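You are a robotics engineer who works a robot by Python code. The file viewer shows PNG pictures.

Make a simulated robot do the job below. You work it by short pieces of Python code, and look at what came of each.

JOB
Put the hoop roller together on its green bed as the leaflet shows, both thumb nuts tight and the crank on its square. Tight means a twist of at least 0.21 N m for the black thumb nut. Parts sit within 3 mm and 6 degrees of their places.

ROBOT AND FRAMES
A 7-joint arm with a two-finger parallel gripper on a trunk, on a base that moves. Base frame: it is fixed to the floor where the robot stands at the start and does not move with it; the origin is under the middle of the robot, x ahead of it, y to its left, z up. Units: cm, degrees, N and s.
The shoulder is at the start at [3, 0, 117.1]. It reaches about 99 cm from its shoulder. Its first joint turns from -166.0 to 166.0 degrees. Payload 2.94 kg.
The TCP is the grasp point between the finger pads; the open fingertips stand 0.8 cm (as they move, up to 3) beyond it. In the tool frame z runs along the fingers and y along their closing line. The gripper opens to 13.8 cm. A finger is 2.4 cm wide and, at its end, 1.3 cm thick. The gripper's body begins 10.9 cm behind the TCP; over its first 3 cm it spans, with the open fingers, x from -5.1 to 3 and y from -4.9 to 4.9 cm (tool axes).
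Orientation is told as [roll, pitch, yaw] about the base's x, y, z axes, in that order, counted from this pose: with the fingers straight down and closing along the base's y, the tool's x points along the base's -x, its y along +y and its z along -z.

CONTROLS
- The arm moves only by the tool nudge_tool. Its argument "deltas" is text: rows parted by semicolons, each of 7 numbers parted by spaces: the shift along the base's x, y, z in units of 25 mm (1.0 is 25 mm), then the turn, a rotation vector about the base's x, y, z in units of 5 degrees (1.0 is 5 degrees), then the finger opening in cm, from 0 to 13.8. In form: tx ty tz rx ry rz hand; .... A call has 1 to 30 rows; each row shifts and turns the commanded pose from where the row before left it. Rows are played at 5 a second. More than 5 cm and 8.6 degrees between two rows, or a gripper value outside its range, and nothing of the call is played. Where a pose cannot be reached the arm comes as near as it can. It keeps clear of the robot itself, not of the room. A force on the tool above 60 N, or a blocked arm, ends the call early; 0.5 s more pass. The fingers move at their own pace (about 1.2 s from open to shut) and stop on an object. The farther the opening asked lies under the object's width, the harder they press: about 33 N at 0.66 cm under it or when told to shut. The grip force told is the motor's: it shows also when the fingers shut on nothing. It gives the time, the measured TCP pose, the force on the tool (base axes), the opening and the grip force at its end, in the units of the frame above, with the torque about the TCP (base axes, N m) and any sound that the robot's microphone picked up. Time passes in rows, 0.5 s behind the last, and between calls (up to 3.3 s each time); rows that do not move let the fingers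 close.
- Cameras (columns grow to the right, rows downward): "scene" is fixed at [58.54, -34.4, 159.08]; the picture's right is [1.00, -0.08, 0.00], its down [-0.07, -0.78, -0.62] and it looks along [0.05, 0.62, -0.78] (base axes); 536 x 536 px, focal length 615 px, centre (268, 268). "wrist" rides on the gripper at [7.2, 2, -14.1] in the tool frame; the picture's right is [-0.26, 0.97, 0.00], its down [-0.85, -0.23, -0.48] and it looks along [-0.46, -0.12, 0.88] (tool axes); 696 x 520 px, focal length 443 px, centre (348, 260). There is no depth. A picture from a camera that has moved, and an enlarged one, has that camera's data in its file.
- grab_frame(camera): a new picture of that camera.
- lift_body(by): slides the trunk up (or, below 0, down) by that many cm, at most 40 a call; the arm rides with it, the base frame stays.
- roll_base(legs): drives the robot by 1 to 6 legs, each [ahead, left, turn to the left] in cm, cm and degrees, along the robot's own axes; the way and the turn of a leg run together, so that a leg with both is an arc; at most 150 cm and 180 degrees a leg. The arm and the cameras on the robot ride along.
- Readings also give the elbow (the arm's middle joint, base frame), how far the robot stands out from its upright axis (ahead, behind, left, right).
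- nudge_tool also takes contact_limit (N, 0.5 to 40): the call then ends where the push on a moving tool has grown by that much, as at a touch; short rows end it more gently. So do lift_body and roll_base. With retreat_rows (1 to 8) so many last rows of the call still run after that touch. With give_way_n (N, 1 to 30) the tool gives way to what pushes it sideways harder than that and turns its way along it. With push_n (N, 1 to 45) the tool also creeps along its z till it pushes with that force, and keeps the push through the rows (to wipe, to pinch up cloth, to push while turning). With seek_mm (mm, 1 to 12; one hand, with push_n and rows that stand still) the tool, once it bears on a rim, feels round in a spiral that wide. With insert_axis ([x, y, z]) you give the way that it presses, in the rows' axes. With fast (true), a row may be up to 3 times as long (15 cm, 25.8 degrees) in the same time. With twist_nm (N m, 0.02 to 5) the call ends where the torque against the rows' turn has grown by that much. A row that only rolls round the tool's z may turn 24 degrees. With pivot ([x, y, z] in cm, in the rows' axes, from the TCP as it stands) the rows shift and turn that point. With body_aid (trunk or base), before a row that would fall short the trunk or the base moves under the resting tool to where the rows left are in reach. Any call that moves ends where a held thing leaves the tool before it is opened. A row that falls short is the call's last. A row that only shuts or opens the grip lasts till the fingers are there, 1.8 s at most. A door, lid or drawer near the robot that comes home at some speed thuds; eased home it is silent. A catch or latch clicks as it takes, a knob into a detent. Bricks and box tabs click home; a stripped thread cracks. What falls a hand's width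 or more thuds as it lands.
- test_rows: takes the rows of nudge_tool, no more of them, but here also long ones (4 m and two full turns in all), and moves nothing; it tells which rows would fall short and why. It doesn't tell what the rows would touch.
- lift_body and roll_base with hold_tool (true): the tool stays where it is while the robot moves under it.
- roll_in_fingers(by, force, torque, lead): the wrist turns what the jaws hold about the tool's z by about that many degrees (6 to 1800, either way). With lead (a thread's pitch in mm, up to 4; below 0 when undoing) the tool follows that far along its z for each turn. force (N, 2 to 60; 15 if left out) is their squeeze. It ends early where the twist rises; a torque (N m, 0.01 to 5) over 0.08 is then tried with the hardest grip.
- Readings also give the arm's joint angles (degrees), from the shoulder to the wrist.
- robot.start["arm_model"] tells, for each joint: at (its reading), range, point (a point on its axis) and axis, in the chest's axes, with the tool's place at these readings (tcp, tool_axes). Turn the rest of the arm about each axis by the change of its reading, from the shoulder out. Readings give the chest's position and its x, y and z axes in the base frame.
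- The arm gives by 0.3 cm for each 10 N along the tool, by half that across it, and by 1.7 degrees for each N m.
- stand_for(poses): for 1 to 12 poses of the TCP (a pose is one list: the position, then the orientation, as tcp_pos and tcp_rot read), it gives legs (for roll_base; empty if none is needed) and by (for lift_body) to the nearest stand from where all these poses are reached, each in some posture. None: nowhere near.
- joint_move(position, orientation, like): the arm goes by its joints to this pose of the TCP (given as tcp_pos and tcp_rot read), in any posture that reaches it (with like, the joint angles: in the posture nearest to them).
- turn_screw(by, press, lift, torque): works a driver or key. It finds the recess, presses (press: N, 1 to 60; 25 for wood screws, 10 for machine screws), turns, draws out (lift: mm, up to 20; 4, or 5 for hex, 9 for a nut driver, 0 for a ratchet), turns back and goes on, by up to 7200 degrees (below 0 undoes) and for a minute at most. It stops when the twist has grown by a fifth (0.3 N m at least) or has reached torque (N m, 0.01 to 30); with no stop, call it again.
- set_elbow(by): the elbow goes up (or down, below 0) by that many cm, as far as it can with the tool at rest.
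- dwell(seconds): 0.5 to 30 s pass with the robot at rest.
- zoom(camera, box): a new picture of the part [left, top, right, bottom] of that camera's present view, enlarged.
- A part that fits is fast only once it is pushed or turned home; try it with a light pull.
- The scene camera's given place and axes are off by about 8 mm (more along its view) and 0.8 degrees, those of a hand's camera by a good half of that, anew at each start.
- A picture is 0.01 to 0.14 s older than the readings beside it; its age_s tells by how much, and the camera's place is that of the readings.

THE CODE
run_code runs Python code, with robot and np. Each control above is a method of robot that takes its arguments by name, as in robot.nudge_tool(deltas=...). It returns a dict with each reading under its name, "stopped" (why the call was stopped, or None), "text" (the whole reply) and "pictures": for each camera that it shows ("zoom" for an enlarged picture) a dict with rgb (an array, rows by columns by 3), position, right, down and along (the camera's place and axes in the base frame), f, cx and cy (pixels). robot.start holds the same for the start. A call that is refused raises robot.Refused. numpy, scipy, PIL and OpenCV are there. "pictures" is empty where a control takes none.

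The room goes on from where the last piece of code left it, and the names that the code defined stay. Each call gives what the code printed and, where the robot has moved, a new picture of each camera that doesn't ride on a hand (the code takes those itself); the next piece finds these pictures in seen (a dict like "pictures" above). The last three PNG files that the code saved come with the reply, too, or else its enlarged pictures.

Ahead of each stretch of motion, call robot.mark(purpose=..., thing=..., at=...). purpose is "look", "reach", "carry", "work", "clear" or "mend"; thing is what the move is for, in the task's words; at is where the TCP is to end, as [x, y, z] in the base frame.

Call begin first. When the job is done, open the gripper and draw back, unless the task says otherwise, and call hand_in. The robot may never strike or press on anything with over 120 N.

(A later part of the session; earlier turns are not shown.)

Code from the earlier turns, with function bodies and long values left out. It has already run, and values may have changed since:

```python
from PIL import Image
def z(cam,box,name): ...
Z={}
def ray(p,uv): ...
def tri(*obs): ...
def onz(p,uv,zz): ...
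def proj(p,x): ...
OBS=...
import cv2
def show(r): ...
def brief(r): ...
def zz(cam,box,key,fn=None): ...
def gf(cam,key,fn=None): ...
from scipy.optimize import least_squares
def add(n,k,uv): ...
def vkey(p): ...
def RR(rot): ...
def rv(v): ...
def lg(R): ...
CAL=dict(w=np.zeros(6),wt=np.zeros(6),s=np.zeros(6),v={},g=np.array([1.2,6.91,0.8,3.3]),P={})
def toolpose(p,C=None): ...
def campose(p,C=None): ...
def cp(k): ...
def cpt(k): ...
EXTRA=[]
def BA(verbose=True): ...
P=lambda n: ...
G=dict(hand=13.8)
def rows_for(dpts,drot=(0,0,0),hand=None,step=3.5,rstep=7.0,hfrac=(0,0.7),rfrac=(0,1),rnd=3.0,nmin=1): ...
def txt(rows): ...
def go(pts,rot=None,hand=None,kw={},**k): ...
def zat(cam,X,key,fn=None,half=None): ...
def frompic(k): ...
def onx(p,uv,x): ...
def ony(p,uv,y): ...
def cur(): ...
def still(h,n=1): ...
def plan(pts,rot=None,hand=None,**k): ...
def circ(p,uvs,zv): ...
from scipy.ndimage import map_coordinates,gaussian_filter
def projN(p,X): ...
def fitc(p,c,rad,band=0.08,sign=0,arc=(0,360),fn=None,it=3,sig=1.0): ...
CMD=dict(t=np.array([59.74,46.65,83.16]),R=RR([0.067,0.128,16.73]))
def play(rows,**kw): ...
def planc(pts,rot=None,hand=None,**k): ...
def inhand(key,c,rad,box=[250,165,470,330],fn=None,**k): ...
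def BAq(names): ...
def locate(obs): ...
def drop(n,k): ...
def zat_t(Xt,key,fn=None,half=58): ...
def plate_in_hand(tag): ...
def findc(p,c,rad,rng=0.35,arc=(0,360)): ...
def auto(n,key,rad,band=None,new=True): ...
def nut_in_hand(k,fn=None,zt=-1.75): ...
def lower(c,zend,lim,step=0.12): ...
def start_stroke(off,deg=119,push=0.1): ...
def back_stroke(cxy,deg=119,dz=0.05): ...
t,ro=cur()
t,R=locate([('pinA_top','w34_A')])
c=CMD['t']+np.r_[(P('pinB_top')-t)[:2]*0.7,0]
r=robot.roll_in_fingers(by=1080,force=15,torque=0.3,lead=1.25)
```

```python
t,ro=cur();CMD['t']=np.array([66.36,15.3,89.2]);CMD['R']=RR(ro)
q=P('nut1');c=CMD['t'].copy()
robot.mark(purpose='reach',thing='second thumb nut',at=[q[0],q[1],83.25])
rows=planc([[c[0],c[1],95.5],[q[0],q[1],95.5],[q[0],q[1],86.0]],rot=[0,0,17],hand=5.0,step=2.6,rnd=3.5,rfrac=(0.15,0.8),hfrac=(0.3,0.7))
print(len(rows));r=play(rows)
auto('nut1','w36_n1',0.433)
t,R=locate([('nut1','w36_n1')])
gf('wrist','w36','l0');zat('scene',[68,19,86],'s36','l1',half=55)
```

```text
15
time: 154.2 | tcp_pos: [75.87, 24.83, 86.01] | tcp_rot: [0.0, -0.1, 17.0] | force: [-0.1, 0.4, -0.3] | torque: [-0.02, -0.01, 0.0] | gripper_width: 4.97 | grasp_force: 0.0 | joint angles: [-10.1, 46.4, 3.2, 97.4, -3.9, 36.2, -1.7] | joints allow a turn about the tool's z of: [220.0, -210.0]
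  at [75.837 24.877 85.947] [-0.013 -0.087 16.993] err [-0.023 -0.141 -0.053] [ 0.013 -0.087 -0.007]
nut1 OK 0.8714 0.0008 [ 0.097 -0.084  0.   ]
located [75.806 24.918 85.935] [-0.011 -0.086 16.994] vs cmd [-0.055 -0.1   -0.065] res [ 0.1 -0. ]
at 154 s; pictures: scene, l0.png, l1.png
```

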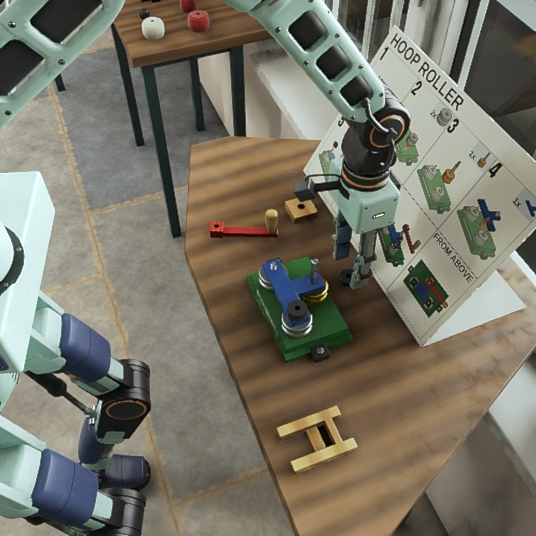

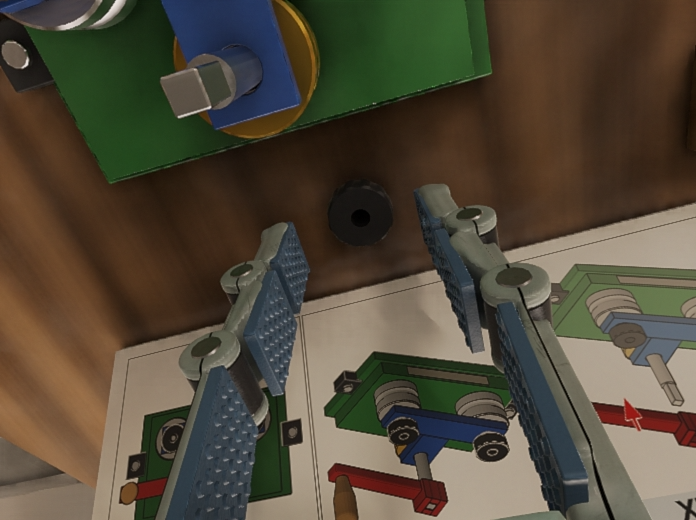

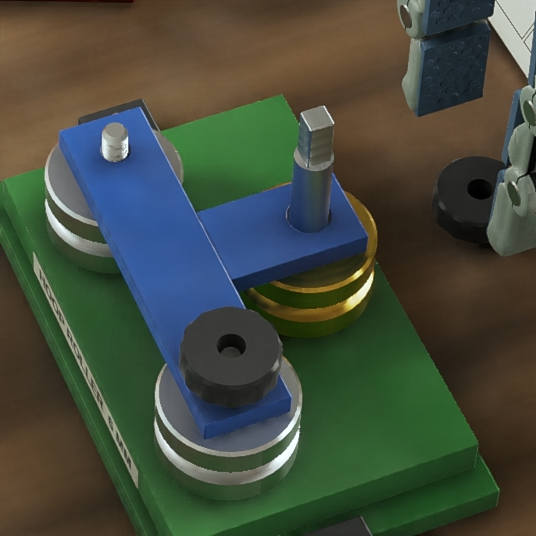

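```python
zat('wrist',P('sq2')-[0,0,0.7],'w36_sq','l2')
c=CMD['t'][:2]+np.array([-0.06,0.02])
r=play(np.vstack([planc([[c[0],c[1],85],[c[0],c[1],83.22]],hand=4.4,step=1.1),still(2.1)]))
n0=nut_in_hand('h37')
robot.mark(purpose='carry',thing='second thumb nut',at=[63.7,24.1,89.7])
r=play(planc([[c[0],c[1],93.5],[70,27.0,94.5],[65.9,25.6,92.0]],step=2.2,rnd=3.5))
n1=nut_in_hand('h38','l1')
auto('pinA_top','w38_A',0.3);t,R=locate([('pinA_top','w38_A')])
gf('wrist','w38','l0')
```

```text
time: 156.4 | tcp_pos: [75.85, 24.97, 83.16] | tcp_rot: [0.0, 0.0, 16.9] | force: [0.6, -1.1, -0.8] | torque: [0.05, -0.02, -0.02] | gripper_width: 2.94 | grasp_force: 31.8 | joint angles: [-10.3, 49.7, 3.0, 96.9, -4.1, 33.5, -1.6] | joints allow a turn about the tool's z of: [220.0, -210.0]
  at [75.825 25.007 83.233] [ 0.038 -0.02  16.937] err [ 0.024 -0.031  0.013] [ 0.043 -0.007 -0.063]
h37 (array([ 0.174, -0.016, -1.75 ]), np.float64(0.8691), 0.0015) (array([ 0.176, -0.018, -1.75 ]), np.float64(2.8048), 0.0031)
time: 159.4 | tcp_pos: [65.78, 25.55, 92.02] | tcp_rot: [0.0, 0.0, 16.9] | force: [0.0, -0.8, -0.5] | torque: [-0.01, 0.0, -0.02] | gripper_width: 2.94 | grasp_force: 32.0 | joint angles: [-13.0, 29.2, 3.9, 118.4, -3.5, 32.6, 2.2] | joints allow a turn about the tool's z of: [230.0, -220.0]
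  at [65.759 25.623 92.002] [-0.008  0.039 16.95 ] err [-0.141  0.023  0.002] [-0.019  0.035 -0.05 ]
h38 (array([ 0.173, -0.016, -1.75 ]), np.float64(0.8696), 0.0015) (array([ 0.178, -0.018, -1.75 ]), np.float64(2.8103), 0.0039)
pinA_top OK 0.5958 0.0015 [ 0.051 -0.019  0.   ]
located [65.737 25.573 91.998] [-0.01   0.041 16.951] vs cmd [-0.163 -0.027 -0.002] res [-0.1 -0. ]
at 159 s; pictures: scene, l2.png, l1.png, l0.png
```

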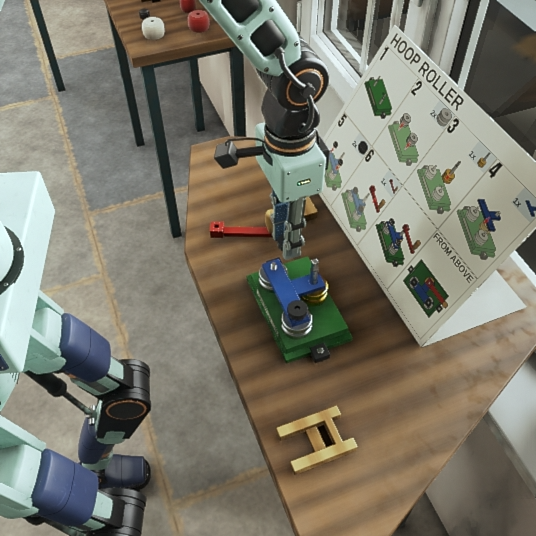

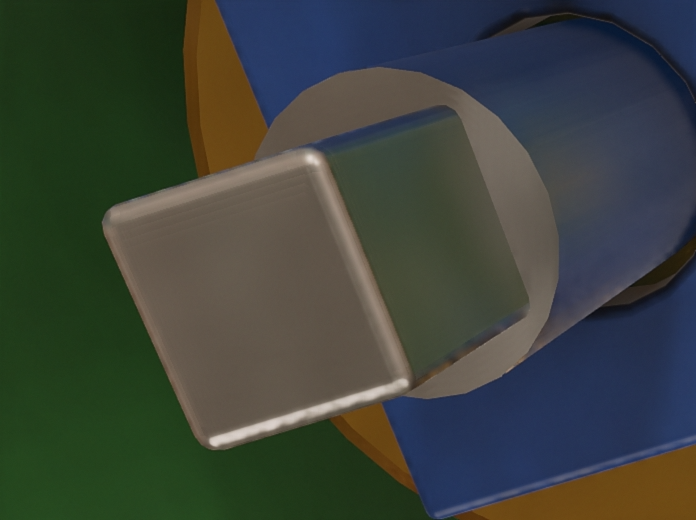

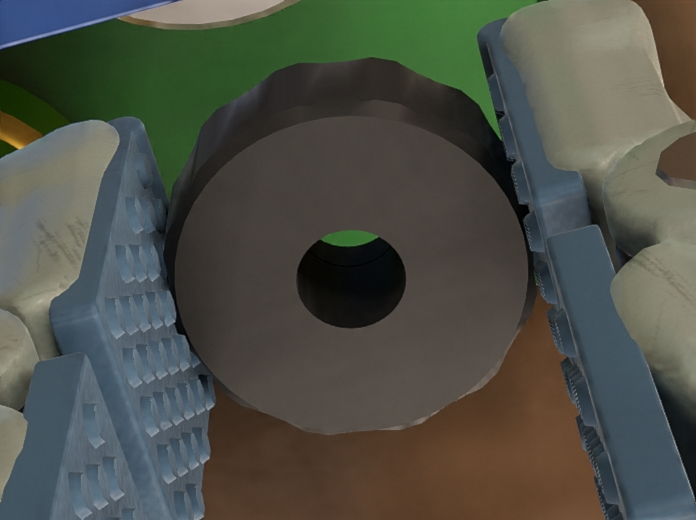

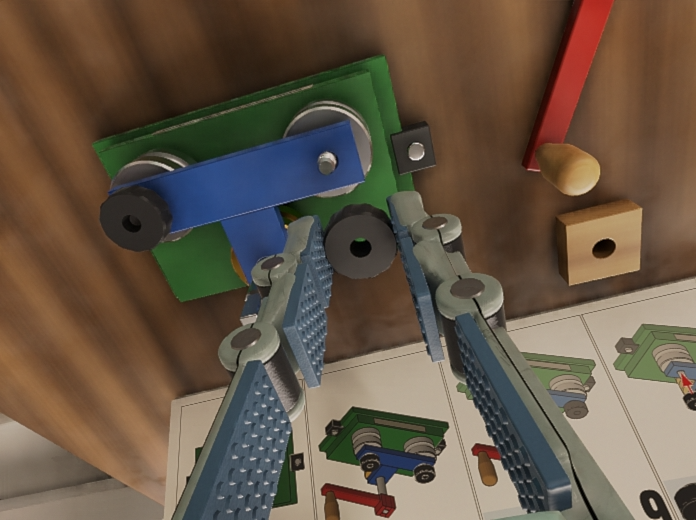

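```python
def landmark(n,guess,rad,key,t,R):
    zat('wrist',guess,key);q=dict(cpt(key))
    q.update(position=t+R@q['position'],right=R@q['right'],down=R@q['down'],along=R@q['along'])
    f=findc(q,guess,rad);print(n,f);CAL['P'][n]=f[0];add(n,key,f[3]);return f
landmark('nutB',[66.394,15.29,87.37],0.433,'w38_nB',t,R)
NO=np.array([0.16,-0.013,0])
tg=P('pinA_top')-R@NO;print(tg)
c=tg[:2]-0.7*(t-CMD['t'])[:2]
r=play(planc([[c[0],c[1],91.7],[c[0],c[1],90.55]],step=1.1,rnd=1))
ok=auto('nutB','w39_nB',0.433)
t,R=locate([('nutB','w39_nB')]);e=(tg-t)[:2];print('off',e)
if ok and np.linalg.norm(e)<0.12:
    c=CMD['t'][:2]+0.6*e
    r=lower(c,89.35,4)
n1=nut_in_hand('h40','l1');zat('scene',P('pinA_top'),'s40','l2')
```

```text
nutB (array([66.384, 15.297, 87.37 ]), np.float64(0.869), 0.0015, array([346.078, 262.59 ]))
[63.546 24.048 86.888]
time: 160.7 | tcp_pos: [63.51, 23.99, 90.58] | tcp_rot: [-0.1, 0.1, 17.0] | force: [-0.2, -1.1, 0.3] | torque: [-0.01, 0.0, 0.01] | gripper_width: 2.94 | grasp_force: 31.5 | joint angles: [-11.7, 28.7, 3.7, 123.4, -3.7, 28.1, 1.0] | joints allow a turn about the tool's z of: [230.0, -230.0]
  at [63.56  23.99  90.528] [-0.023  0.073 16.976] err [-0.1   -0.077 -0.022] [-0.043  0.063 -0.024]
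nutB OK 0.8704 0.0015 [-0.024 -0.023  0.   ]
located [63.571 23.984 90.537] [-0.024  0.073 16.977] vs cmd [-0.089 -0.083 -0.013] res [-0.  0.]
off [-0.025  0.064]
time: 163.7 | tcp_pos: [63.51, 24.13, 89.52] | tcp_rot: [-0.2, 0.1, 17.0] | force: [-1.0, -2.0, 0.3] | torque: [-0.12, -0.03, 0.07] | gripper_width: 2.94 | grasp_force: 32.2 | joint angles: [-12.4, 30.1, 3.3, 123.2, -4.0, 26.9, 1.7] | joints allow a turn about the tool's z of: [230.0, -230.0] | stopped in row 12: the force on the tool changed by as much as was asked; the commanded pose now lies on the row's line, as far along as the tool got
  at [63.571 24.126 89.576] [-0.216  0.052 17.003] (cmd reset)
h40 (array([ 0.174, -0.016, -1.75 ]), np.float64(0.8695), 0.0008) (array([ 0.177, -0.016, -1.75 ]), np.float64(2.8079), 0.0031)
at 164 s; pictures: scene, l1.png, l2.png
```

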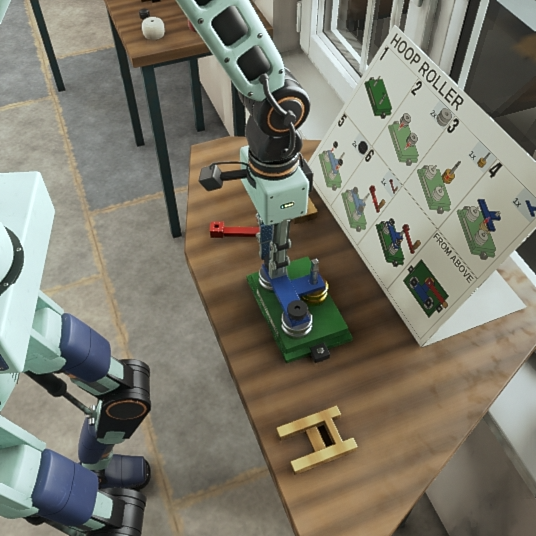

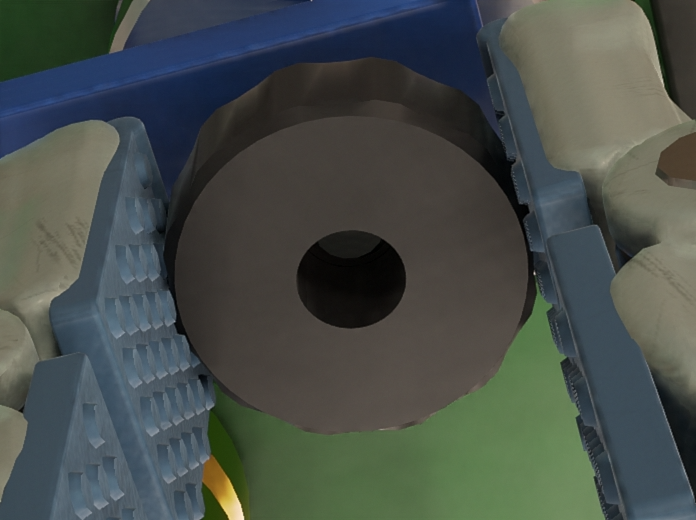

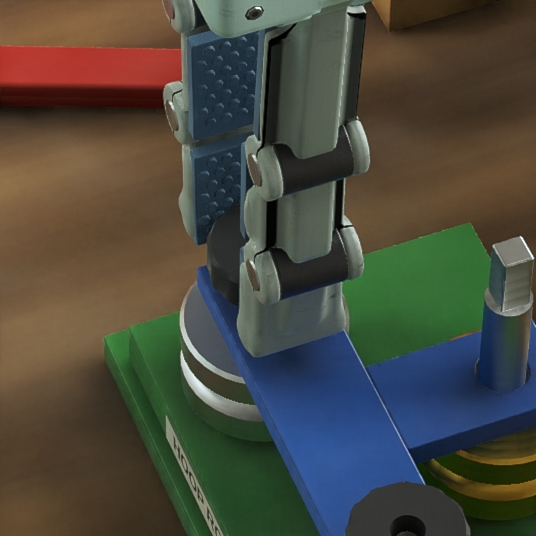

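```python
robot.mark(purpose='work',thing='second thumb nut',at=[63.7,24.1,89.1])
rows=start_stroke(NO,push=0.08);rows[0,0]-=0.05/2.5;rows[0,1]-=0.04/2.5
r=play(rows,twist_nm=0.2)
if not r['stopped']:
    r=play(back_stroke([63.71,24.05],dz=0.1))
    n1=nut_in_hand('h41','l0',zt=-1.83)
    if np.linalg.norm(n1[:2])<0.16:
        r=robot.roll_in_fingers(by=1800,force=15,torque=0.3,lead=1.25);brief(r)
        G['hand']=r['gripper_width'];print(cur())
        n1=nut_in_hand('h42','l1');zat('scene',P('pinA_top'),'s42','l2')
```

```text
time: 166.8 | tcp_pos: [63.79, 24.17, 89.58] | tcp_rot: [-0.3, -0.1, -102.2] | force: [-2.3, -2.9, -3.4] | torque: [-0.04, -0.01, 0.01] | gripper_width: 2.94 | grasp_force: 32.3 | joint angles: [-37.4, 33.0, -25.9, 122.8, 28.4, 30.2, 92.1] | joints allow a turn about the tool's z of: [110.0, -350.0]
  at [63.69  24.201 89.555] [  -0.264   -0.086 -102.218] err [-0.108 -0.053  0.101] [-0.028  0.276 -0.218]
time: 169.3 | tcp_pos: [63.69, 24.12, 89.67] | tcp_rot: [-0.1, 0.0, 17.5] | force: [0.7, 0.7, -0.7] | torque: [0.0, -0.02, -0.01] | gripper_width: 3.77 | grasp_force: 0.1 | joint angles: [-12.0, 30.1, 3.4, 123.1, -3.9, 26.7, 0.9] | joints allow a turn about the tool's z of: [230.0, -230.0]
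  at [63.734 24.067 89.638] [-0.044 -0.055 17.502] err [0.024 0.017 0.084] [-0.026 -0.066  0.502]
h41 (array([-0.013,  0.021, -1.83 ]), np.float64(0.8707), 0.0008) (array([-0.008,  0.022, -1.83 ]), np.float64(2.8141), 0.0035)
time: 223.3 | tcp_pos: [63.73, 24.0, 89.08] | tcp_rot: [0.2, -0.2, -5.9] | force: [-0.9, 0.4, 0.6] | mean force: [-0.14, -0.31, 0.0] | torque: [0.03, 0.02, 0.03] | gripper_width: 4.39 | grasp_force: 0.0 | joint angles: [-17.1, 31.0, -2.5, 123.2, 3.3, 25.6, 17.7] | fingers rolled: 1334.0 | strokes: 10 | stopped: the twist at the wrist rose to the torque asked for
(array([63.753, 24.096, 89.004]), array([ 0.196, -0.224, -5.91 ]))
h42 (array([ 0.079, -0.029, -1.75 ]), np.float64(0.8785), 0.0008) (array([ 0.09 , -0.029, -1.75 ]), np.float64(2.842), 0.0065)
at 223 s; pictures: scene, l0.png, l1.png, l2.png
```

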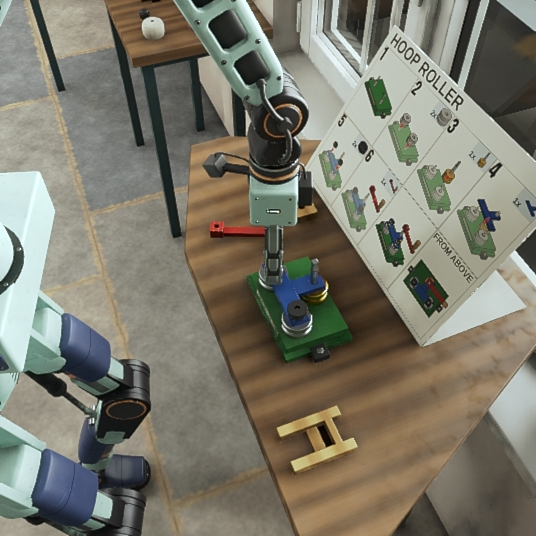

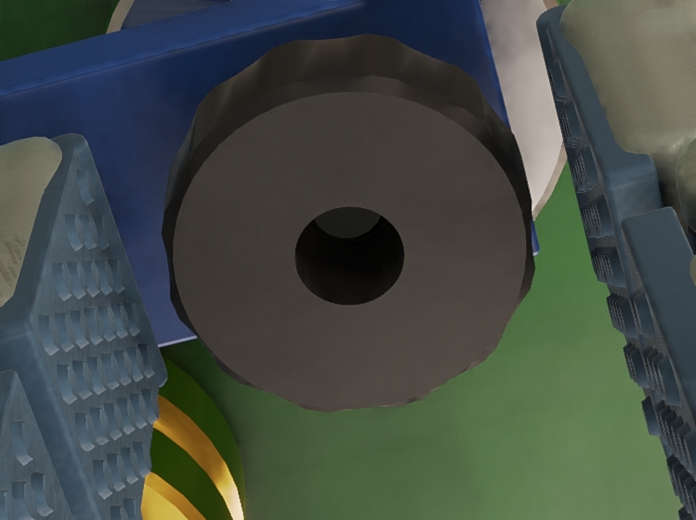

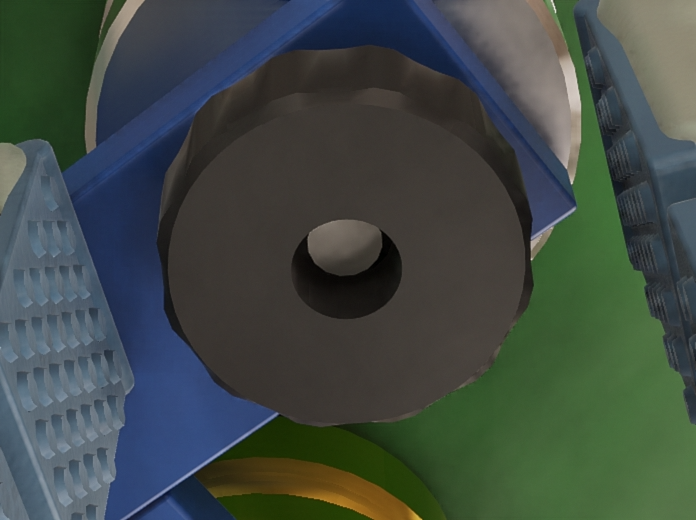

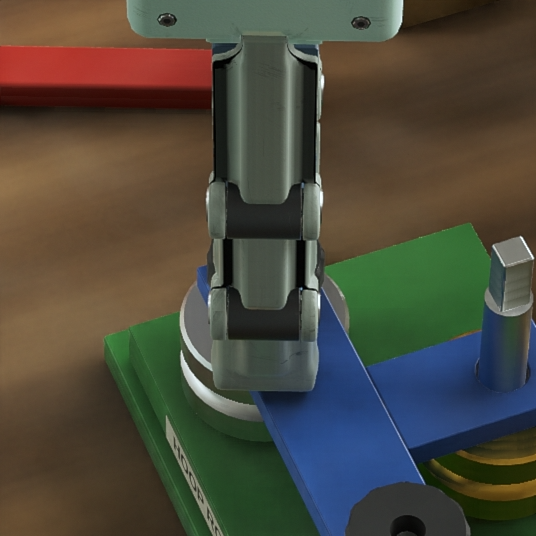

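```python
t,ro=cur();CMD['t']=np.array([63.72,24.08,88.98]);CMD['R']=RR(ro)
hub=np.mean([P(n) for n in ['h1','h2','h3','h4']],0)
a=onz(cp('w4_crank'),(318,120),80.68);b=onz(cp('w4_crank'),(305,408),80.68);print(hub,np.degrees(np.arctan2(*(b-a)[1::-1])))
d=P('h3')+P('h4')-P('h1')-P('h2');print(np.degrees(np.arctan2(d[1],d[0])))
c=CMD['t'].copy()
robot.mark(purpose='reach',thing='crank',at=[hub[0],hub[1],83.15])
r=play(planc([[c[0],c[1],93.0],[hub[0],hub[1],91.5],[hub[0],hub[1],86.2]],rot=[0,0,-6],hand=4.4,step=2.6,rnd=2))
gf('wrist','w43','l0');zat('wrist',hub,'w43_h','l1');zat('scene',[66.5,20,86],'s43','l2',half=55)
```

```text
[55.049 37.266 81.707] -5.288836520143939
-6.084051224445653
time: 226.4 | tcp_pos: [55.03, 37.33, 86.08] | tcp_rot: [0.0, -0.2, -5.8] | force: [0.4, -0.3, -0.2] | torque: [-0.02, 0.0, -0.01] | gripper_width: 4.39 | grasp_force: 0.0 | joint angles: [-40.0, 33.7, -1.7, 126.6, 2.7, 19.7, 41.8] | joints allow a turn about the tool's z of: [190.0, -280.0]
  at [54.951 37.348 86.056] [-0.033 -0.128 -5.854] err [-0.097  0.081 -0.144] [-0.046 -0.124  0.146]
at 226 s; pictures: scene, l0.png, l1.png, l2.png
```

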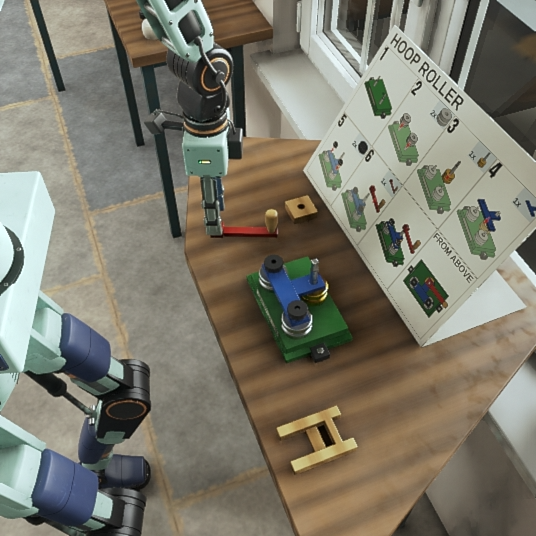

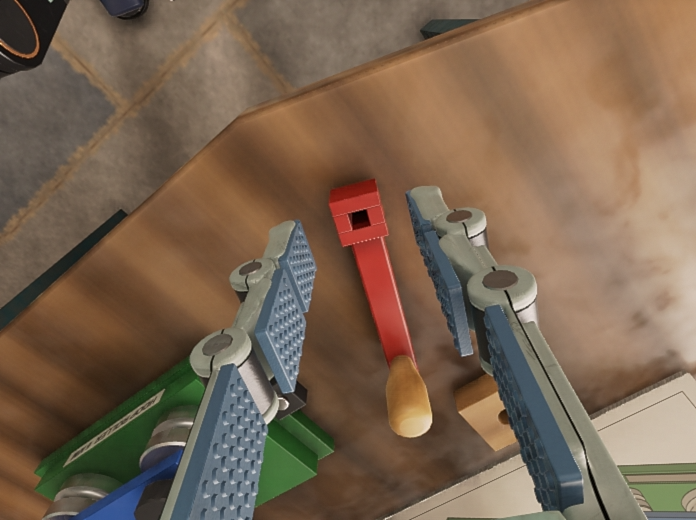

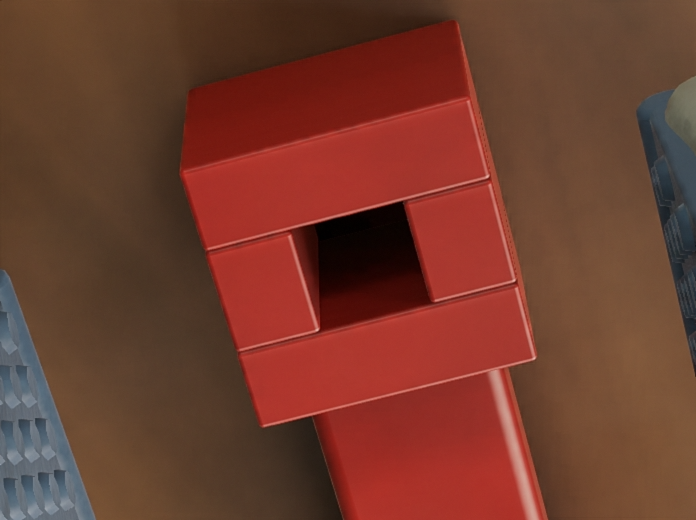

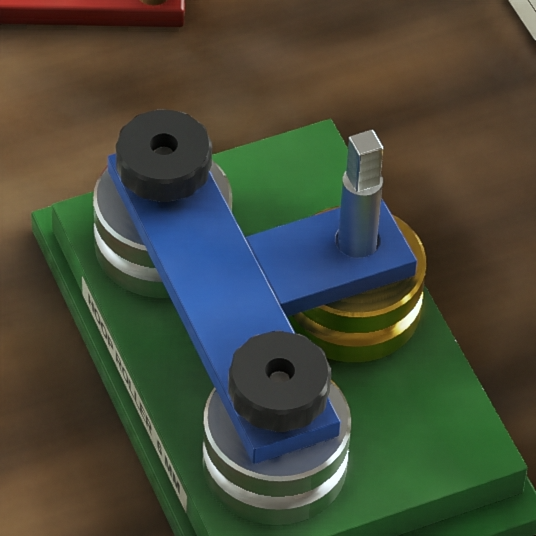

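```python
for n,uv in dict(h1=(182,170),h2=(469,99),h3=(535,357),h4=(263,426)).items(): add(n,'w43_h',uv)
BAq(['h1','h2','h3','h4','sq2','pinA_top','pinB_top'])
t,R=locate([(n,'w43_h') for n in ['h1','h2','h3','h4']])
hub=np.mean([P(n) for n in ['h1','h2','h3','h4']],0)
X=np.array([onz(cp('w43_h'),uv,hub[2]) for uv in [(291,231),(404,203),(433,302),(319,331)]]);d=np.roll(X,-1,0)-X
print(X.mean(0),hub,np.linalg.norm(d,axis=1),(np.degrees(np.arctan2(d[:,1],d[:,0]))+45)%90-45)
print('hub bottom',[onz(cp('w43_h'),(190,90),zb) for zb in (79.87,80.0)])
c=CMD['t'][:2]+0.4*(hub-t)[:2]
r=play(np.vstack([planc([[c[0],c[1],85],[c[0],c[1],83.2]],hand=3.8,step=1.1),still(1.3)]))
zat_t([0,0,-1.45],'h44','l0');gf('wrist','w44')
robot.mark(purpose='carry',thing='crank',at=[69.45,21.08,92.1])
r=play(planc([[c[0],c[1],87]],step=1.3))
zat_t([0,0,-1.45],'h45','l1');gf('wrist','w45')
Image.fromarray(np.hstack([Z['w44']['rgb'][:,200:520],Z['w45']['rgb'][:,200:520]])).save('l2.png')
```

```text
cost 147.1 733 298
w [-0.26  -0.439 -0.255  0.104  0.105 -0.478] [0.024 0.018 0.068 0.042 0.054 0.047]
wt [ 0.051 -0.017  0.038  0.064  0.066 -0.134]
s [-0.08  -0.257  0.302  0.126  0.094  0.455] g [1.184 6.973 0.799 3.36 ]
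h1 [53.867 36.329 81.722]
h2 [54.091 38.486 81.723]
h3 [56.246 38.254 81.721]
h4 [56.032 36.104 81.722]
sq2 [69.463 21.107 90.614]
pinA_top [63.702 24.097 86.912]
pinB_top [66.39  15.299 86.914]
located [54.939 37.288 86.155] [-0.044 -0.143 -5.839] vs cmd [-0.11   0.021 -0.045] res [ 0.2  1.2 -0.1 -2.  -0.   0.6 -0.2  0.4]
[55.065 37.288 81.722] [55.059 37.293 81.722] [0.863 0.831 0.89  0.842] [-6.459 -5.054 -5.769 -6.858]
hub bottom [array([53.899, 36.313, 79.87 ]), array([53.857, 36.335, 80.   ])]
time: 228.2 | tcp_pos: [55.1, 37.42, 83.11] | tcp_rot: [-0.1, -0.1, -5.8] | force: [0.8, -0.1, -0.3] | torque: [0.01, 0.0, -0.01] | gripper_width: 2.17 | grasp_force: 29.0 | joint angles: [-39.5, 38.7, -1.4, 125.4, 2.9, 15.9, 41.4] | joints allow a turn about the tool's z of: [190.0, -280.0]
  at [55.123 37.399 83.14 ] [-0.082 -0.108 -5.875] err [ 0.027  0.13  -0.06 ] [-0.093 -0.099  0.125]
time: 229.5 | tcp_pos: [55.04, 37.24, 86.99] | tcp_rot: [0.0, 0.1, -5.9] | force: [1.8, -1.0, -1.3] | torque: [0.01, 0.09, 0.02] | gripper_width: 2.17 | grasp_force: 28.9 | joint angles: [-39.6, 32.5, -1.8, 126.4, 2.7, 21.2, 41.3] | joints allow a turn about the tool's z of: [190.0, -280.0]
  at [55.068 37.208 86.948] [-0.017  0.119 -5.906] err [-0.028 -0.061 -0.052] [-0.004  0.12   0.094]
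at 229 s; pictures: scene, l0.png, l1.png, l2.png
```

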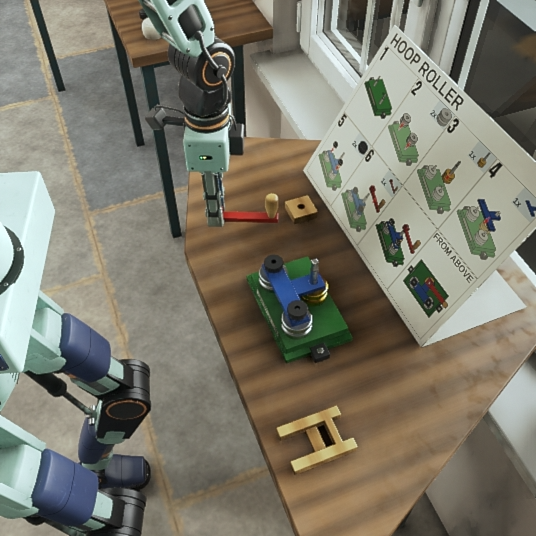

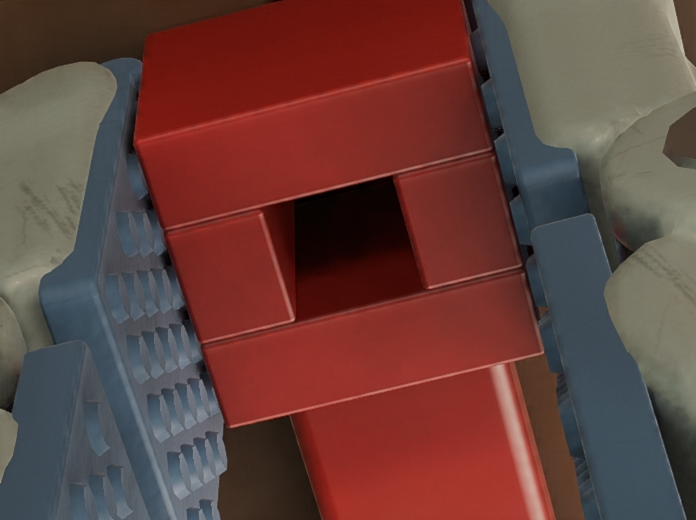

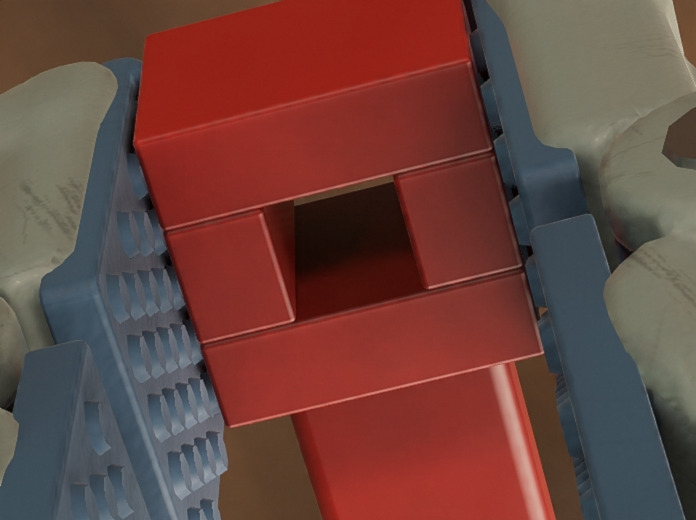

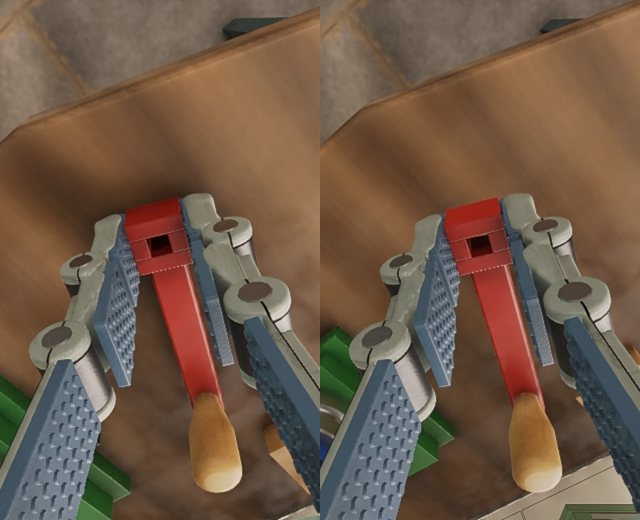

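```python
def fitsq(p,c,half,yaw,band=0.05,sides=(0,1,2,3),frac=0.7,fn=None,sig=1.2):
    g=gaussian_filter(p['rgb'].astype(float),(sig,sig,0));x=np.array([c[0],c[1],half,yaw],float)
    for it in range(3):
        pts=[];sd=[]
        for s in sides:
            a=np.radians(x[3]+90*s);nrm=np.array([np.cos(a),np.sin(a),0]);tn=np.array([-nrm[1],nrm[0],0])
            rs=x[2]+np.linspace(-band,band,61);us=np.linspace(-frac,frac,25)*x[2]
            X=np.array([x[0],x[1],c[2]])+us[:,None,None]*tn+rs[None,:,None]*nrm;uv=projN(p,X)
            I=np.stack([map_coordinates(g[...,j],[uv[...,1]-0.5,uv[...,0]-0.5],order=1,mode='nearest') for j in range(3)],-1)
            j=np.linalg.norm(np.gradient(I,axis=1),axis=2).argmax(1);pts.append(X[np.arange(25),j]);sd+=[s]*25
        pts=np.vstack(pts);sd=np.array(sd)
        def res(x):
            a=np.radians(x[3]+90*sd);return (pts[:,0]-x[0])*np.cos(a)+(pts[:,1]-x[1])*np.sin(a)-x[2]
        s=least_squares(res,x,loss='cauchy',f_scale=0.01);x=s.x
    if fn:
        im=p['rgb'].copy()
        for q in projN(p,pts): cv2.circle(im,(int(q[0]),int(q[1])),1,(0,255,255),-1)
        Image.fromarray(im).save(fn+'.png')
    return x,round(float(np.median(np.abs(s.fun))),4)
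X=np.array([onz(cp('w36_sq'),uv,90.6) for uv in [(100,216),(321,146),(414,388),(207,454)]]);d=np.roll(X,-1,0)-X
print(X.mean(0),np.linalg.norm(d,axis=1),np.degrees(np.arctan2(d[:,1],d[:,0]))%90)
sq=fitsq(cp('w36_sq'),X.mean(0),0.39,16.5,0.04);print(sq)
print('hub outer',fitsq(cpt('h45'),[-0.08,0,-1.43],1.08,0,0.06),'hole',fitsq(cpt('h45'),[-0.08,0,-1.43],0.425,0,0.05))
SY=sq[0][3];assert abs(SY-16.5)<2
r=play(planc([[c[0],c[1],99],[69.46,21.08,99.5]],rot=[0,0,SY-90],step=2.2,rnd=6,rstep=7,rfrac=(0.2,1)))
gf('wrist','w46','l0');zat('wrist',[69.46,21.1,90.0],'w46_sq','l1');zat_t([0,0,-1.45],'h46','l2')
```

```text
[69.441 21.11  90.6  ] [0.778 0.767 0.76  0.777] [16.985 15.711 17.739 17.073]
(array([69.43 , 21.103,  0.392, 16.834]), 0.0029)
hub outer (array([-0.091, -0.007,  1.093, -0.306]), 0.0018) hole (array([-0.093, -0.002,  0.435, -0.032]), 0.0015)
time: 233.9 | tcp_pos: [69.52, 21.04, 99.47] | tcp_rot: [-0.1, 0.2, -73.0] | force: [-0.4, -0.1, -0.7] | torque: [0.05, 0.04, -0.02] | gripper_width: 2.17 | grasp_force: 29.3 | joint angles: [-26.8, 25.0, -21.3, 110.8, 12.3, 46.4, 71.6] | joints allow a turn about the tool's z of: [140.0, -300.0]
  at [69.504 20.999 99.394] [ -0.102   0.128 -72.994] err [ 0.044 -0.081 -0.106] [0.093 0.135 0.172]
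at 234 s; pictures: scene, l0.png, l1.png, l2.png
```

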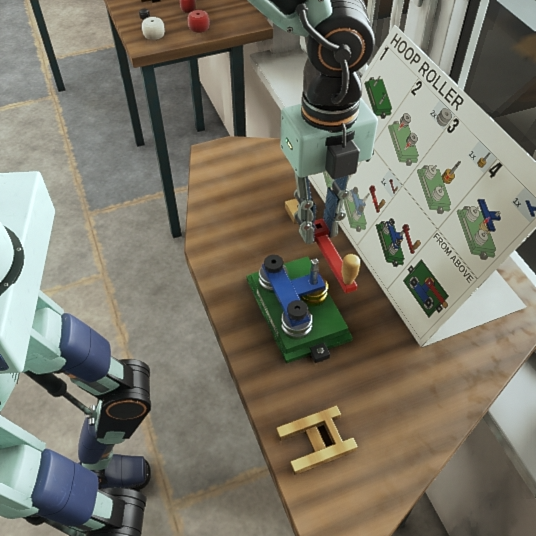

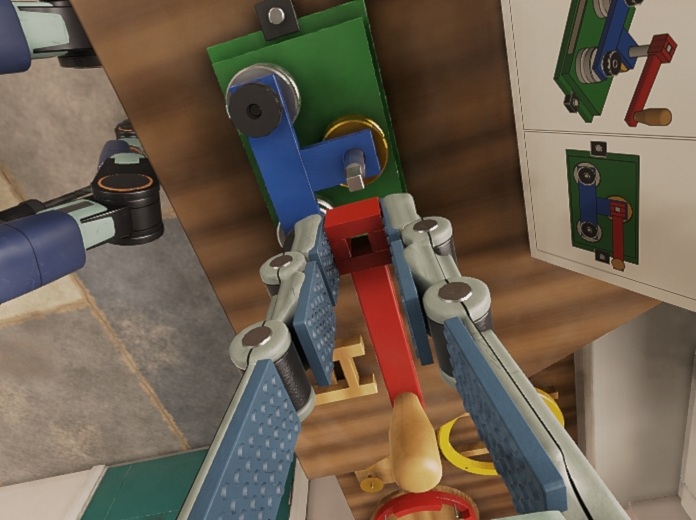

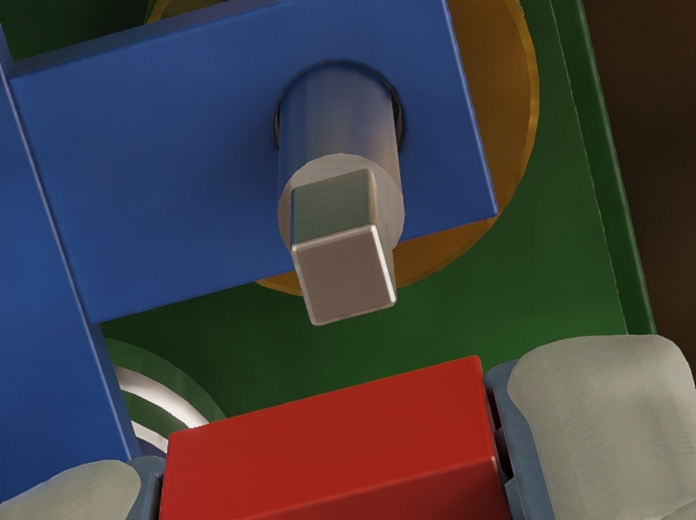

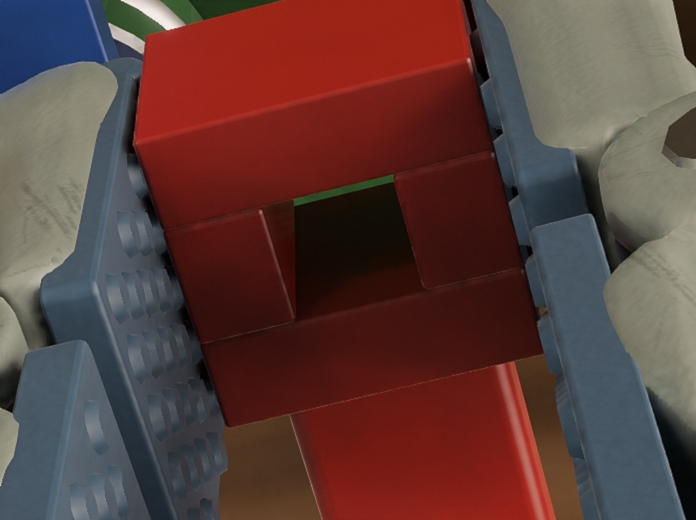

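```python
add('sq3','w36_sq',proj(cp('w36_sq'),[69.435,21.106,90.6]))
c0=onz(cp('w46_sq'),(344,275.5),90.6);s_=fitsq(cp('w46_sq'),c0,0.39,16.8,0.04);print(c0,s_)
add('sq3','w46_sq',(344,275.5));add('sq3','s43',(366,141.5));add('sq3','s42',(513,250.5));add('sq3','s36',(316.5,118))
CAL['P']['nutA']=np.array([63.70,24.09,87.39]);auto('nutA','w46_nA',0.433)
f=fitc(cp('w46_nA'),onz(cp('w46_nA'),dict(OBS['nutA'])['w46_nA'],87.39),1.4,0.04);print(f)
for n,uv in (('nutA',(164,143.5)),('nutB',(280.5,370))):
    f=fitc(cp('s43'),onz(cp('s43'),uv,87.39),0.433,0.05);print(n,f);add(n,'s43',f[3])
EXTRA[:]=[lambda C:(C['P']['nutA']-C['P']['pinA_top'])[:2]/0.015,lambda C:(C['P']['nutB']-C['P']['pinB_top'])[:2]/0.015]
BAq(['pinA_top','pinB_top','nutA','nutB','hole','sq2','sq3'])
t,R=locate([('nutA','w46_nA'),('sq3','w46_sq')])
print('hub',fitsq(cpt('h46'),[-0.09,0,-1.43],1.09,0,0.04),fitsq(cpt('h46'),[-0.09,0,-1.43],0.435,0,0.04))
HO=np.array([-0.085,-0.005,0])
tg=P('sq3')-R@HO;print('target',tg,'off',tg-t)
c=CMD['t'][:2]+0.6*(tg-t)[:2]
r=play(planc([[c[0],c[1],97],[c[0],c[1],94.3]],step=1.3))
auto('nutA','w47_nA',0.433)
t,R=locate([('nutA','w47_nA')]);print('off',tg-t)
gf('wrist','w47','l0');zat('wrist',[69.46,21.1,87.0],'w47_sq','l1');zat('scene',[69.46,21.1,90],'s47','l2')
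```

```text
[69.429 21.154 90.6  ] (array([69.417, 21.147,  0.389, 17.316]), 0.0023)
nutA OK 0.8652 0.0035 [-0.055  0.064  0.   ]
(array([63.618, 24.143, 87.39 ]), np.float64(2.8608), 0.0089, array([338.951, 253.391]))
nutA (array([63.711, 24.109, 87.39 ]), np.float64(0.8461), 0.0062, array([164.039, 144.129]))
nutB (array([66.394, 15.315, 87.39 ]), np.float64(0.8524), 0.0043, array([280.132, 370.178]))
cost 151.1 765 310
w [-0.257 -0.44  -0.259  0.11   0.104 -0.473] [0.023 0.018 0.068 0.041 0.053 0.047]
wt [ 0.052 -0.02   0.032  0.064  0.061 -0.134]
s [-0.095 -0.258  0.295  0.128  0.084  0.456] g [1.183 6.97  0.799 3.36 ]
pinA_top [63.701 24.099 86.912]
pinB_top [66.389 15.302 86.914]
nutA [63.696 24.1   87.416]
nutB [66.386 15.302 87.389]
hole [69.43  21.056 82.292]
sq2 [69.461 21.109 90.614]
sq3 [69.449 21.112 90.598]
located [69.536 20.982 99.382] [ -0.096   0.126 -72.998] vs cmd [ 0.076 -0.098 -0.118] res [ 0.2 -0.  -0.1  0. ]
hub (array([-0.102,  0.005,  1.096, -0.468]), 0.0058) (array([-0.093, -0.004,  0.431, -0.317]), 0.0015)
target [69.478 21.032 90.598] off [-0.058  0.05  -8.784]
time: 235.6 | tcp_pos: [69.49, 20.91, 94.37] | tcp_rot: [-0.1, 0.1, -73.0] | force: [0.3, 0.2, -1.5] | torque: [0.04, -0.02, -0.03] | gripper_width: 2.17 | grasp_force: 28.8 | joint angles: [-24.9, 30.4, -19.1, 112.6, 15.2, 39.4, 69.2] | joints allow a turn about the tool's z of: [140.0, -310.0]
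  at [69.527 20.96  94.366] [ -0.044   0.037 -72.991] err [ 0.102 -0.15   0.066] [0.022 0.053 0.176]
nutA OK 0.8688 0.0015 [-0.054 -0.089  0.   ]
located [69.53  20.999 94.356] [ -0.043   0.039 -72.993] vs cmd [ 0.105 -0.111  0.056] res [ 0.  -0.1]
off [-0.052  0.033 -3.758]
at 236 s; pictures: scene, l0.png, l1.png, l2.png
```

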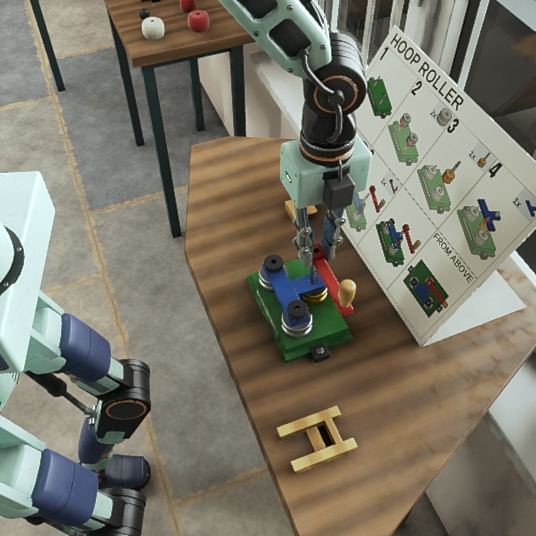

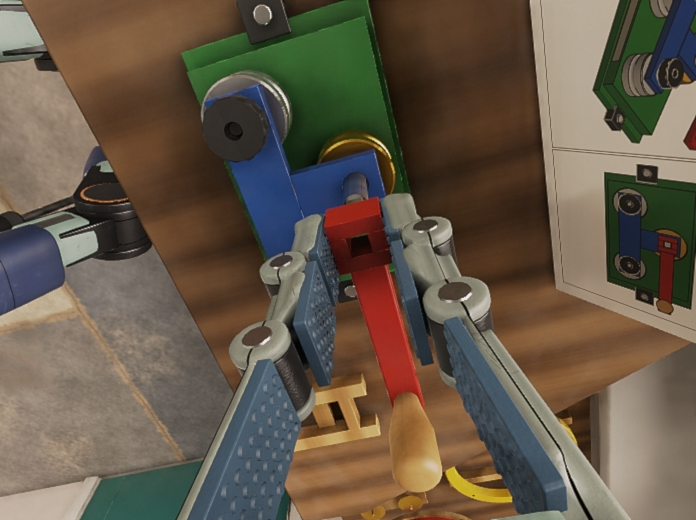

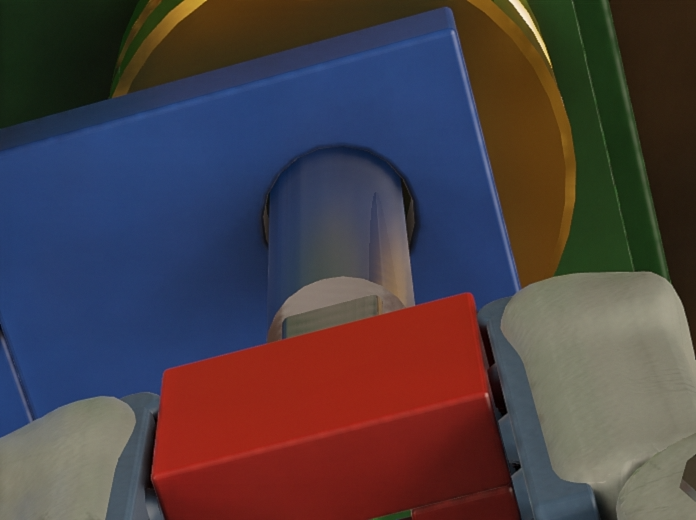

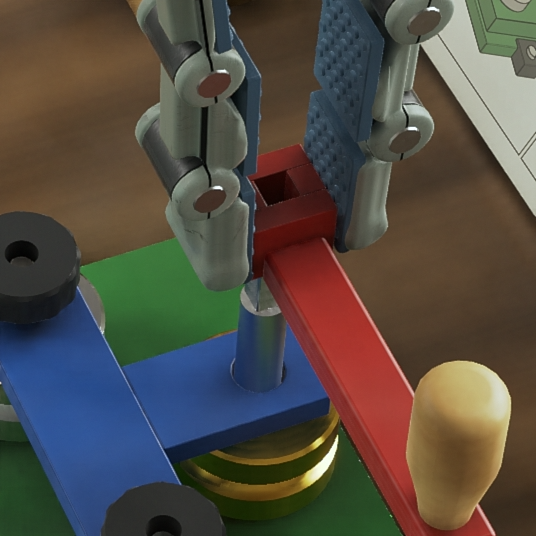

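```python
c=CMD['t'][:2]+1.0*(tg-t)[:2]
r=play(planc([[c[0],c[1],93.98]],step=0.2))
auto('nutA','w48_nA',0.433)
t,R=locate([('nutA','w48_nA')]);e=(tg-t)[:2];print('off',e)
c=CMD['t'][:2]+0.7*e
Rk=CMD['R'].copy()
rows=np.vstack([[[*(0.7*e/2.5),-0.04/2.5,0,0,0,G['hand']]],rows_for([[0,0,-2.05]],step=0.2)])
r=play(rows,contact_limit=5)
if r['stopped']: CMD['t'][:2]=c;CMD['R']=Rk
auto('nutA','w49_nA',0.433)
t,R=locate([('nutA','w49_nA')]);print('off',tg-t)
zat_t([0,0,-1.45],'h49','l1');zat('scene',[69.46,21.1,90],'s49','l2')
```

```text
time: 236.3 | tcp_pos: [69.54, 21.04, 94.11] | tcp_rot: [0.0, 0.1, -73.0] | force: [0.2, 0.9, -0.6] | torque: [0.08, 0.02, 0.02] | gripper_width: 2.17 | grasp_force: 29.1 | joint angles: [-24.9, 30.6, -19.0, 112.9, 15.3, 38.9, 69.1] | joints allow a turn about the tool's z of: [140.0, -310.0]
  at [69.411 21.111 94.147] [  0.009   0.104 -72.969] err [ 0.037 -0.032  0.167] [0.102 0.022 0.197]
nutA OK 0.8707 0.0014 [0.105 0.033 0.   ]
located [69.447 21.022 94.158] [  0.009   0.098 -72.965] vs cmd [ 0.074 -0.121  0.178] res [0.  0.1]
off [0.031 0.01 ]
time: 240.1 | tcp_pos: [69.44, 21.23, 92.13] | tcp_rot: [-0.1, 0.1, -73.0] | force: [0.1, -1.1, -0.2] | torque: [0.0, -0.02, 0.01] | gripper_width: 2.17 | grasp_force: 29.2 | joint angles: [-24.2, 33.0, -18.0, 113.1, 16.4, 36.3, 68.3] | joints allow a turn about the tool's z of: [140.0, -310.0] | stopped in row 15: the force on the tool changed by as much as was asked; the commanded pose now lies on the row's line, as far along as the tool got
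  at [69.395 21.144 92.081] [ -0.083   0.044 -72.974] (cmd reset)
nutA OK 0.8746 0.0015 [-0.019  0.14   0.   ]
located [69.442 21.084 92.083] [ -0.082   0.04  -72.972] vs cmd [ 0.047 -0.066  0.002] res [0.1 0.1]
off [ 0.036 -0.053 -1.485]
at 240 s; pictures: scene, l1.png, l2.png
```

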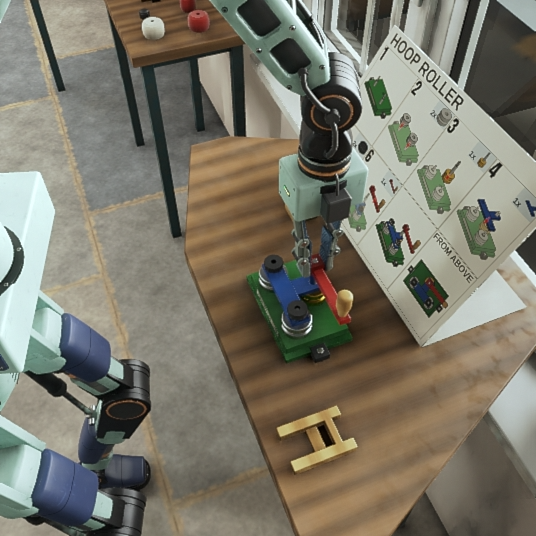

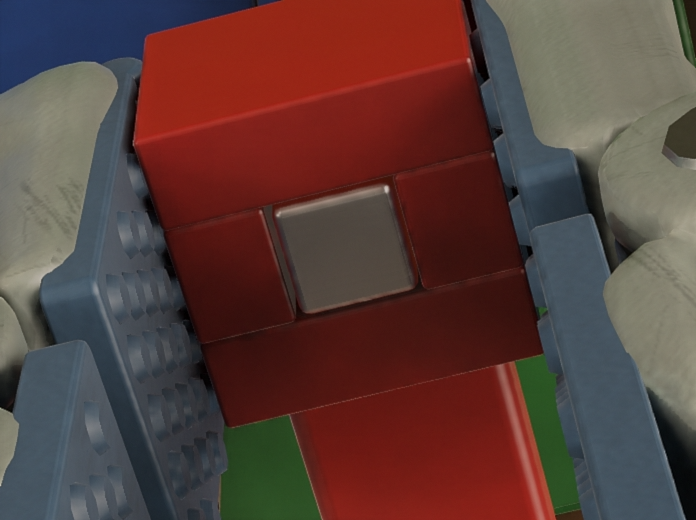

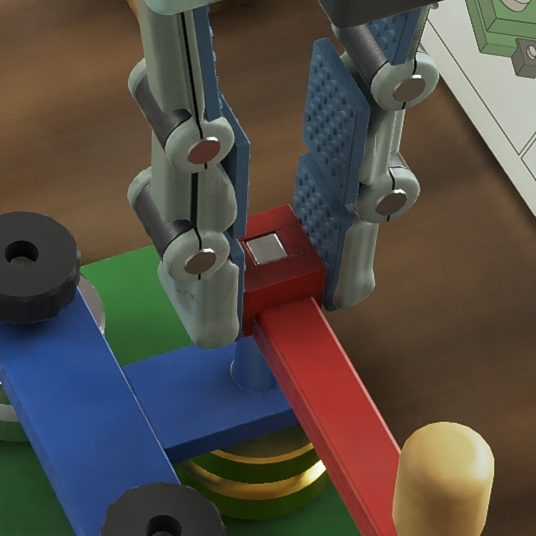

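```python
robot.mark(purpose='work',thing='crank',at=[69.44,21.08,92.05])
c=CMD['t'].copy()
r=play(planc([c-[0,0,0.35]],step=0.2))
zat_t([0,0,-1.45],'h50')
a=fitsq(cpt('h49'),[-0.07,0,-1.5],0.39,0,0.04);b=fitsq(cpt('h50'),[-0.07,0,-1.5],0.39,0,0.04);print(a,b)
robot.mark(purpose='clear',thing='crank',at=[62,26,106])
rows=np.vstack([[[0,0,0.3/2.5,0,0,0,G['hand']]],still(5.0)])
G['hand']=5.0
rows=np.vstack([rows,rows_for([[0,0,8],[-7,5,14]],hand=9,step=2.8,hfrac=(0.3,1),rnd=3)])
r=play(rows)
gf('wrist','w51','l0');zat('scene',[68.5,18,87],'s51','l1',half=62);zat('wrist',[68,18.5,87],'w51_z','l2',half=125)
```

```text
time: 240.7 | tcp_pos: [69.44, 21.18, 92.1] | tcp_rot: [0.4, -0.1, -73.1] | force: [0.9, -2.6, 6.0] | torque: [0.0, -0.05, -0.02] | gripper_width: 2.17 | grasp_force: 29.4 | joint angles: [-24.3, 33.0, -18.0, 113.3, 16.4, 35.9, 68.4] | joints allow a turn about the tool's z of: [140.0, -310.0]
  at [69.43  21.171 92.083] [  0.287  -0.103 -73.032] err [0.035 0.021 0.352] [-0.015 -0.304  0.135]
(array([-0.056, -0.027,  0.401, -0.093]), 0.0042) (array([-0.048, -0.02 ,  0.401, -0.057]), 0.0038)
time: 243.7 | tcp_pos: [62.5, 26.09, 105.94] | tcp_rot: [0.1, 0.2, -72.9] | force: [0.1, -0.8, 0.7] | torque: [-0.05, 0.0, 0.01] | gripper_width: 8.98 | grasp_force: 0.0 | joint angles: [-37.9, 10.4, -21.3, 118.1, 4.8, 52.2, 86.7] | joints allow a turn about the tool's z of: [90.0, -270.0]
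  at [ 62.342  26.193 106.004] [  0.043   0.104 -72.95 ] err [-0.054  0.043 -0.027] [ 0.112 -0.01   0.217]
at 244 s; pictures: scene, l0.png, l1.png, l2.png
```

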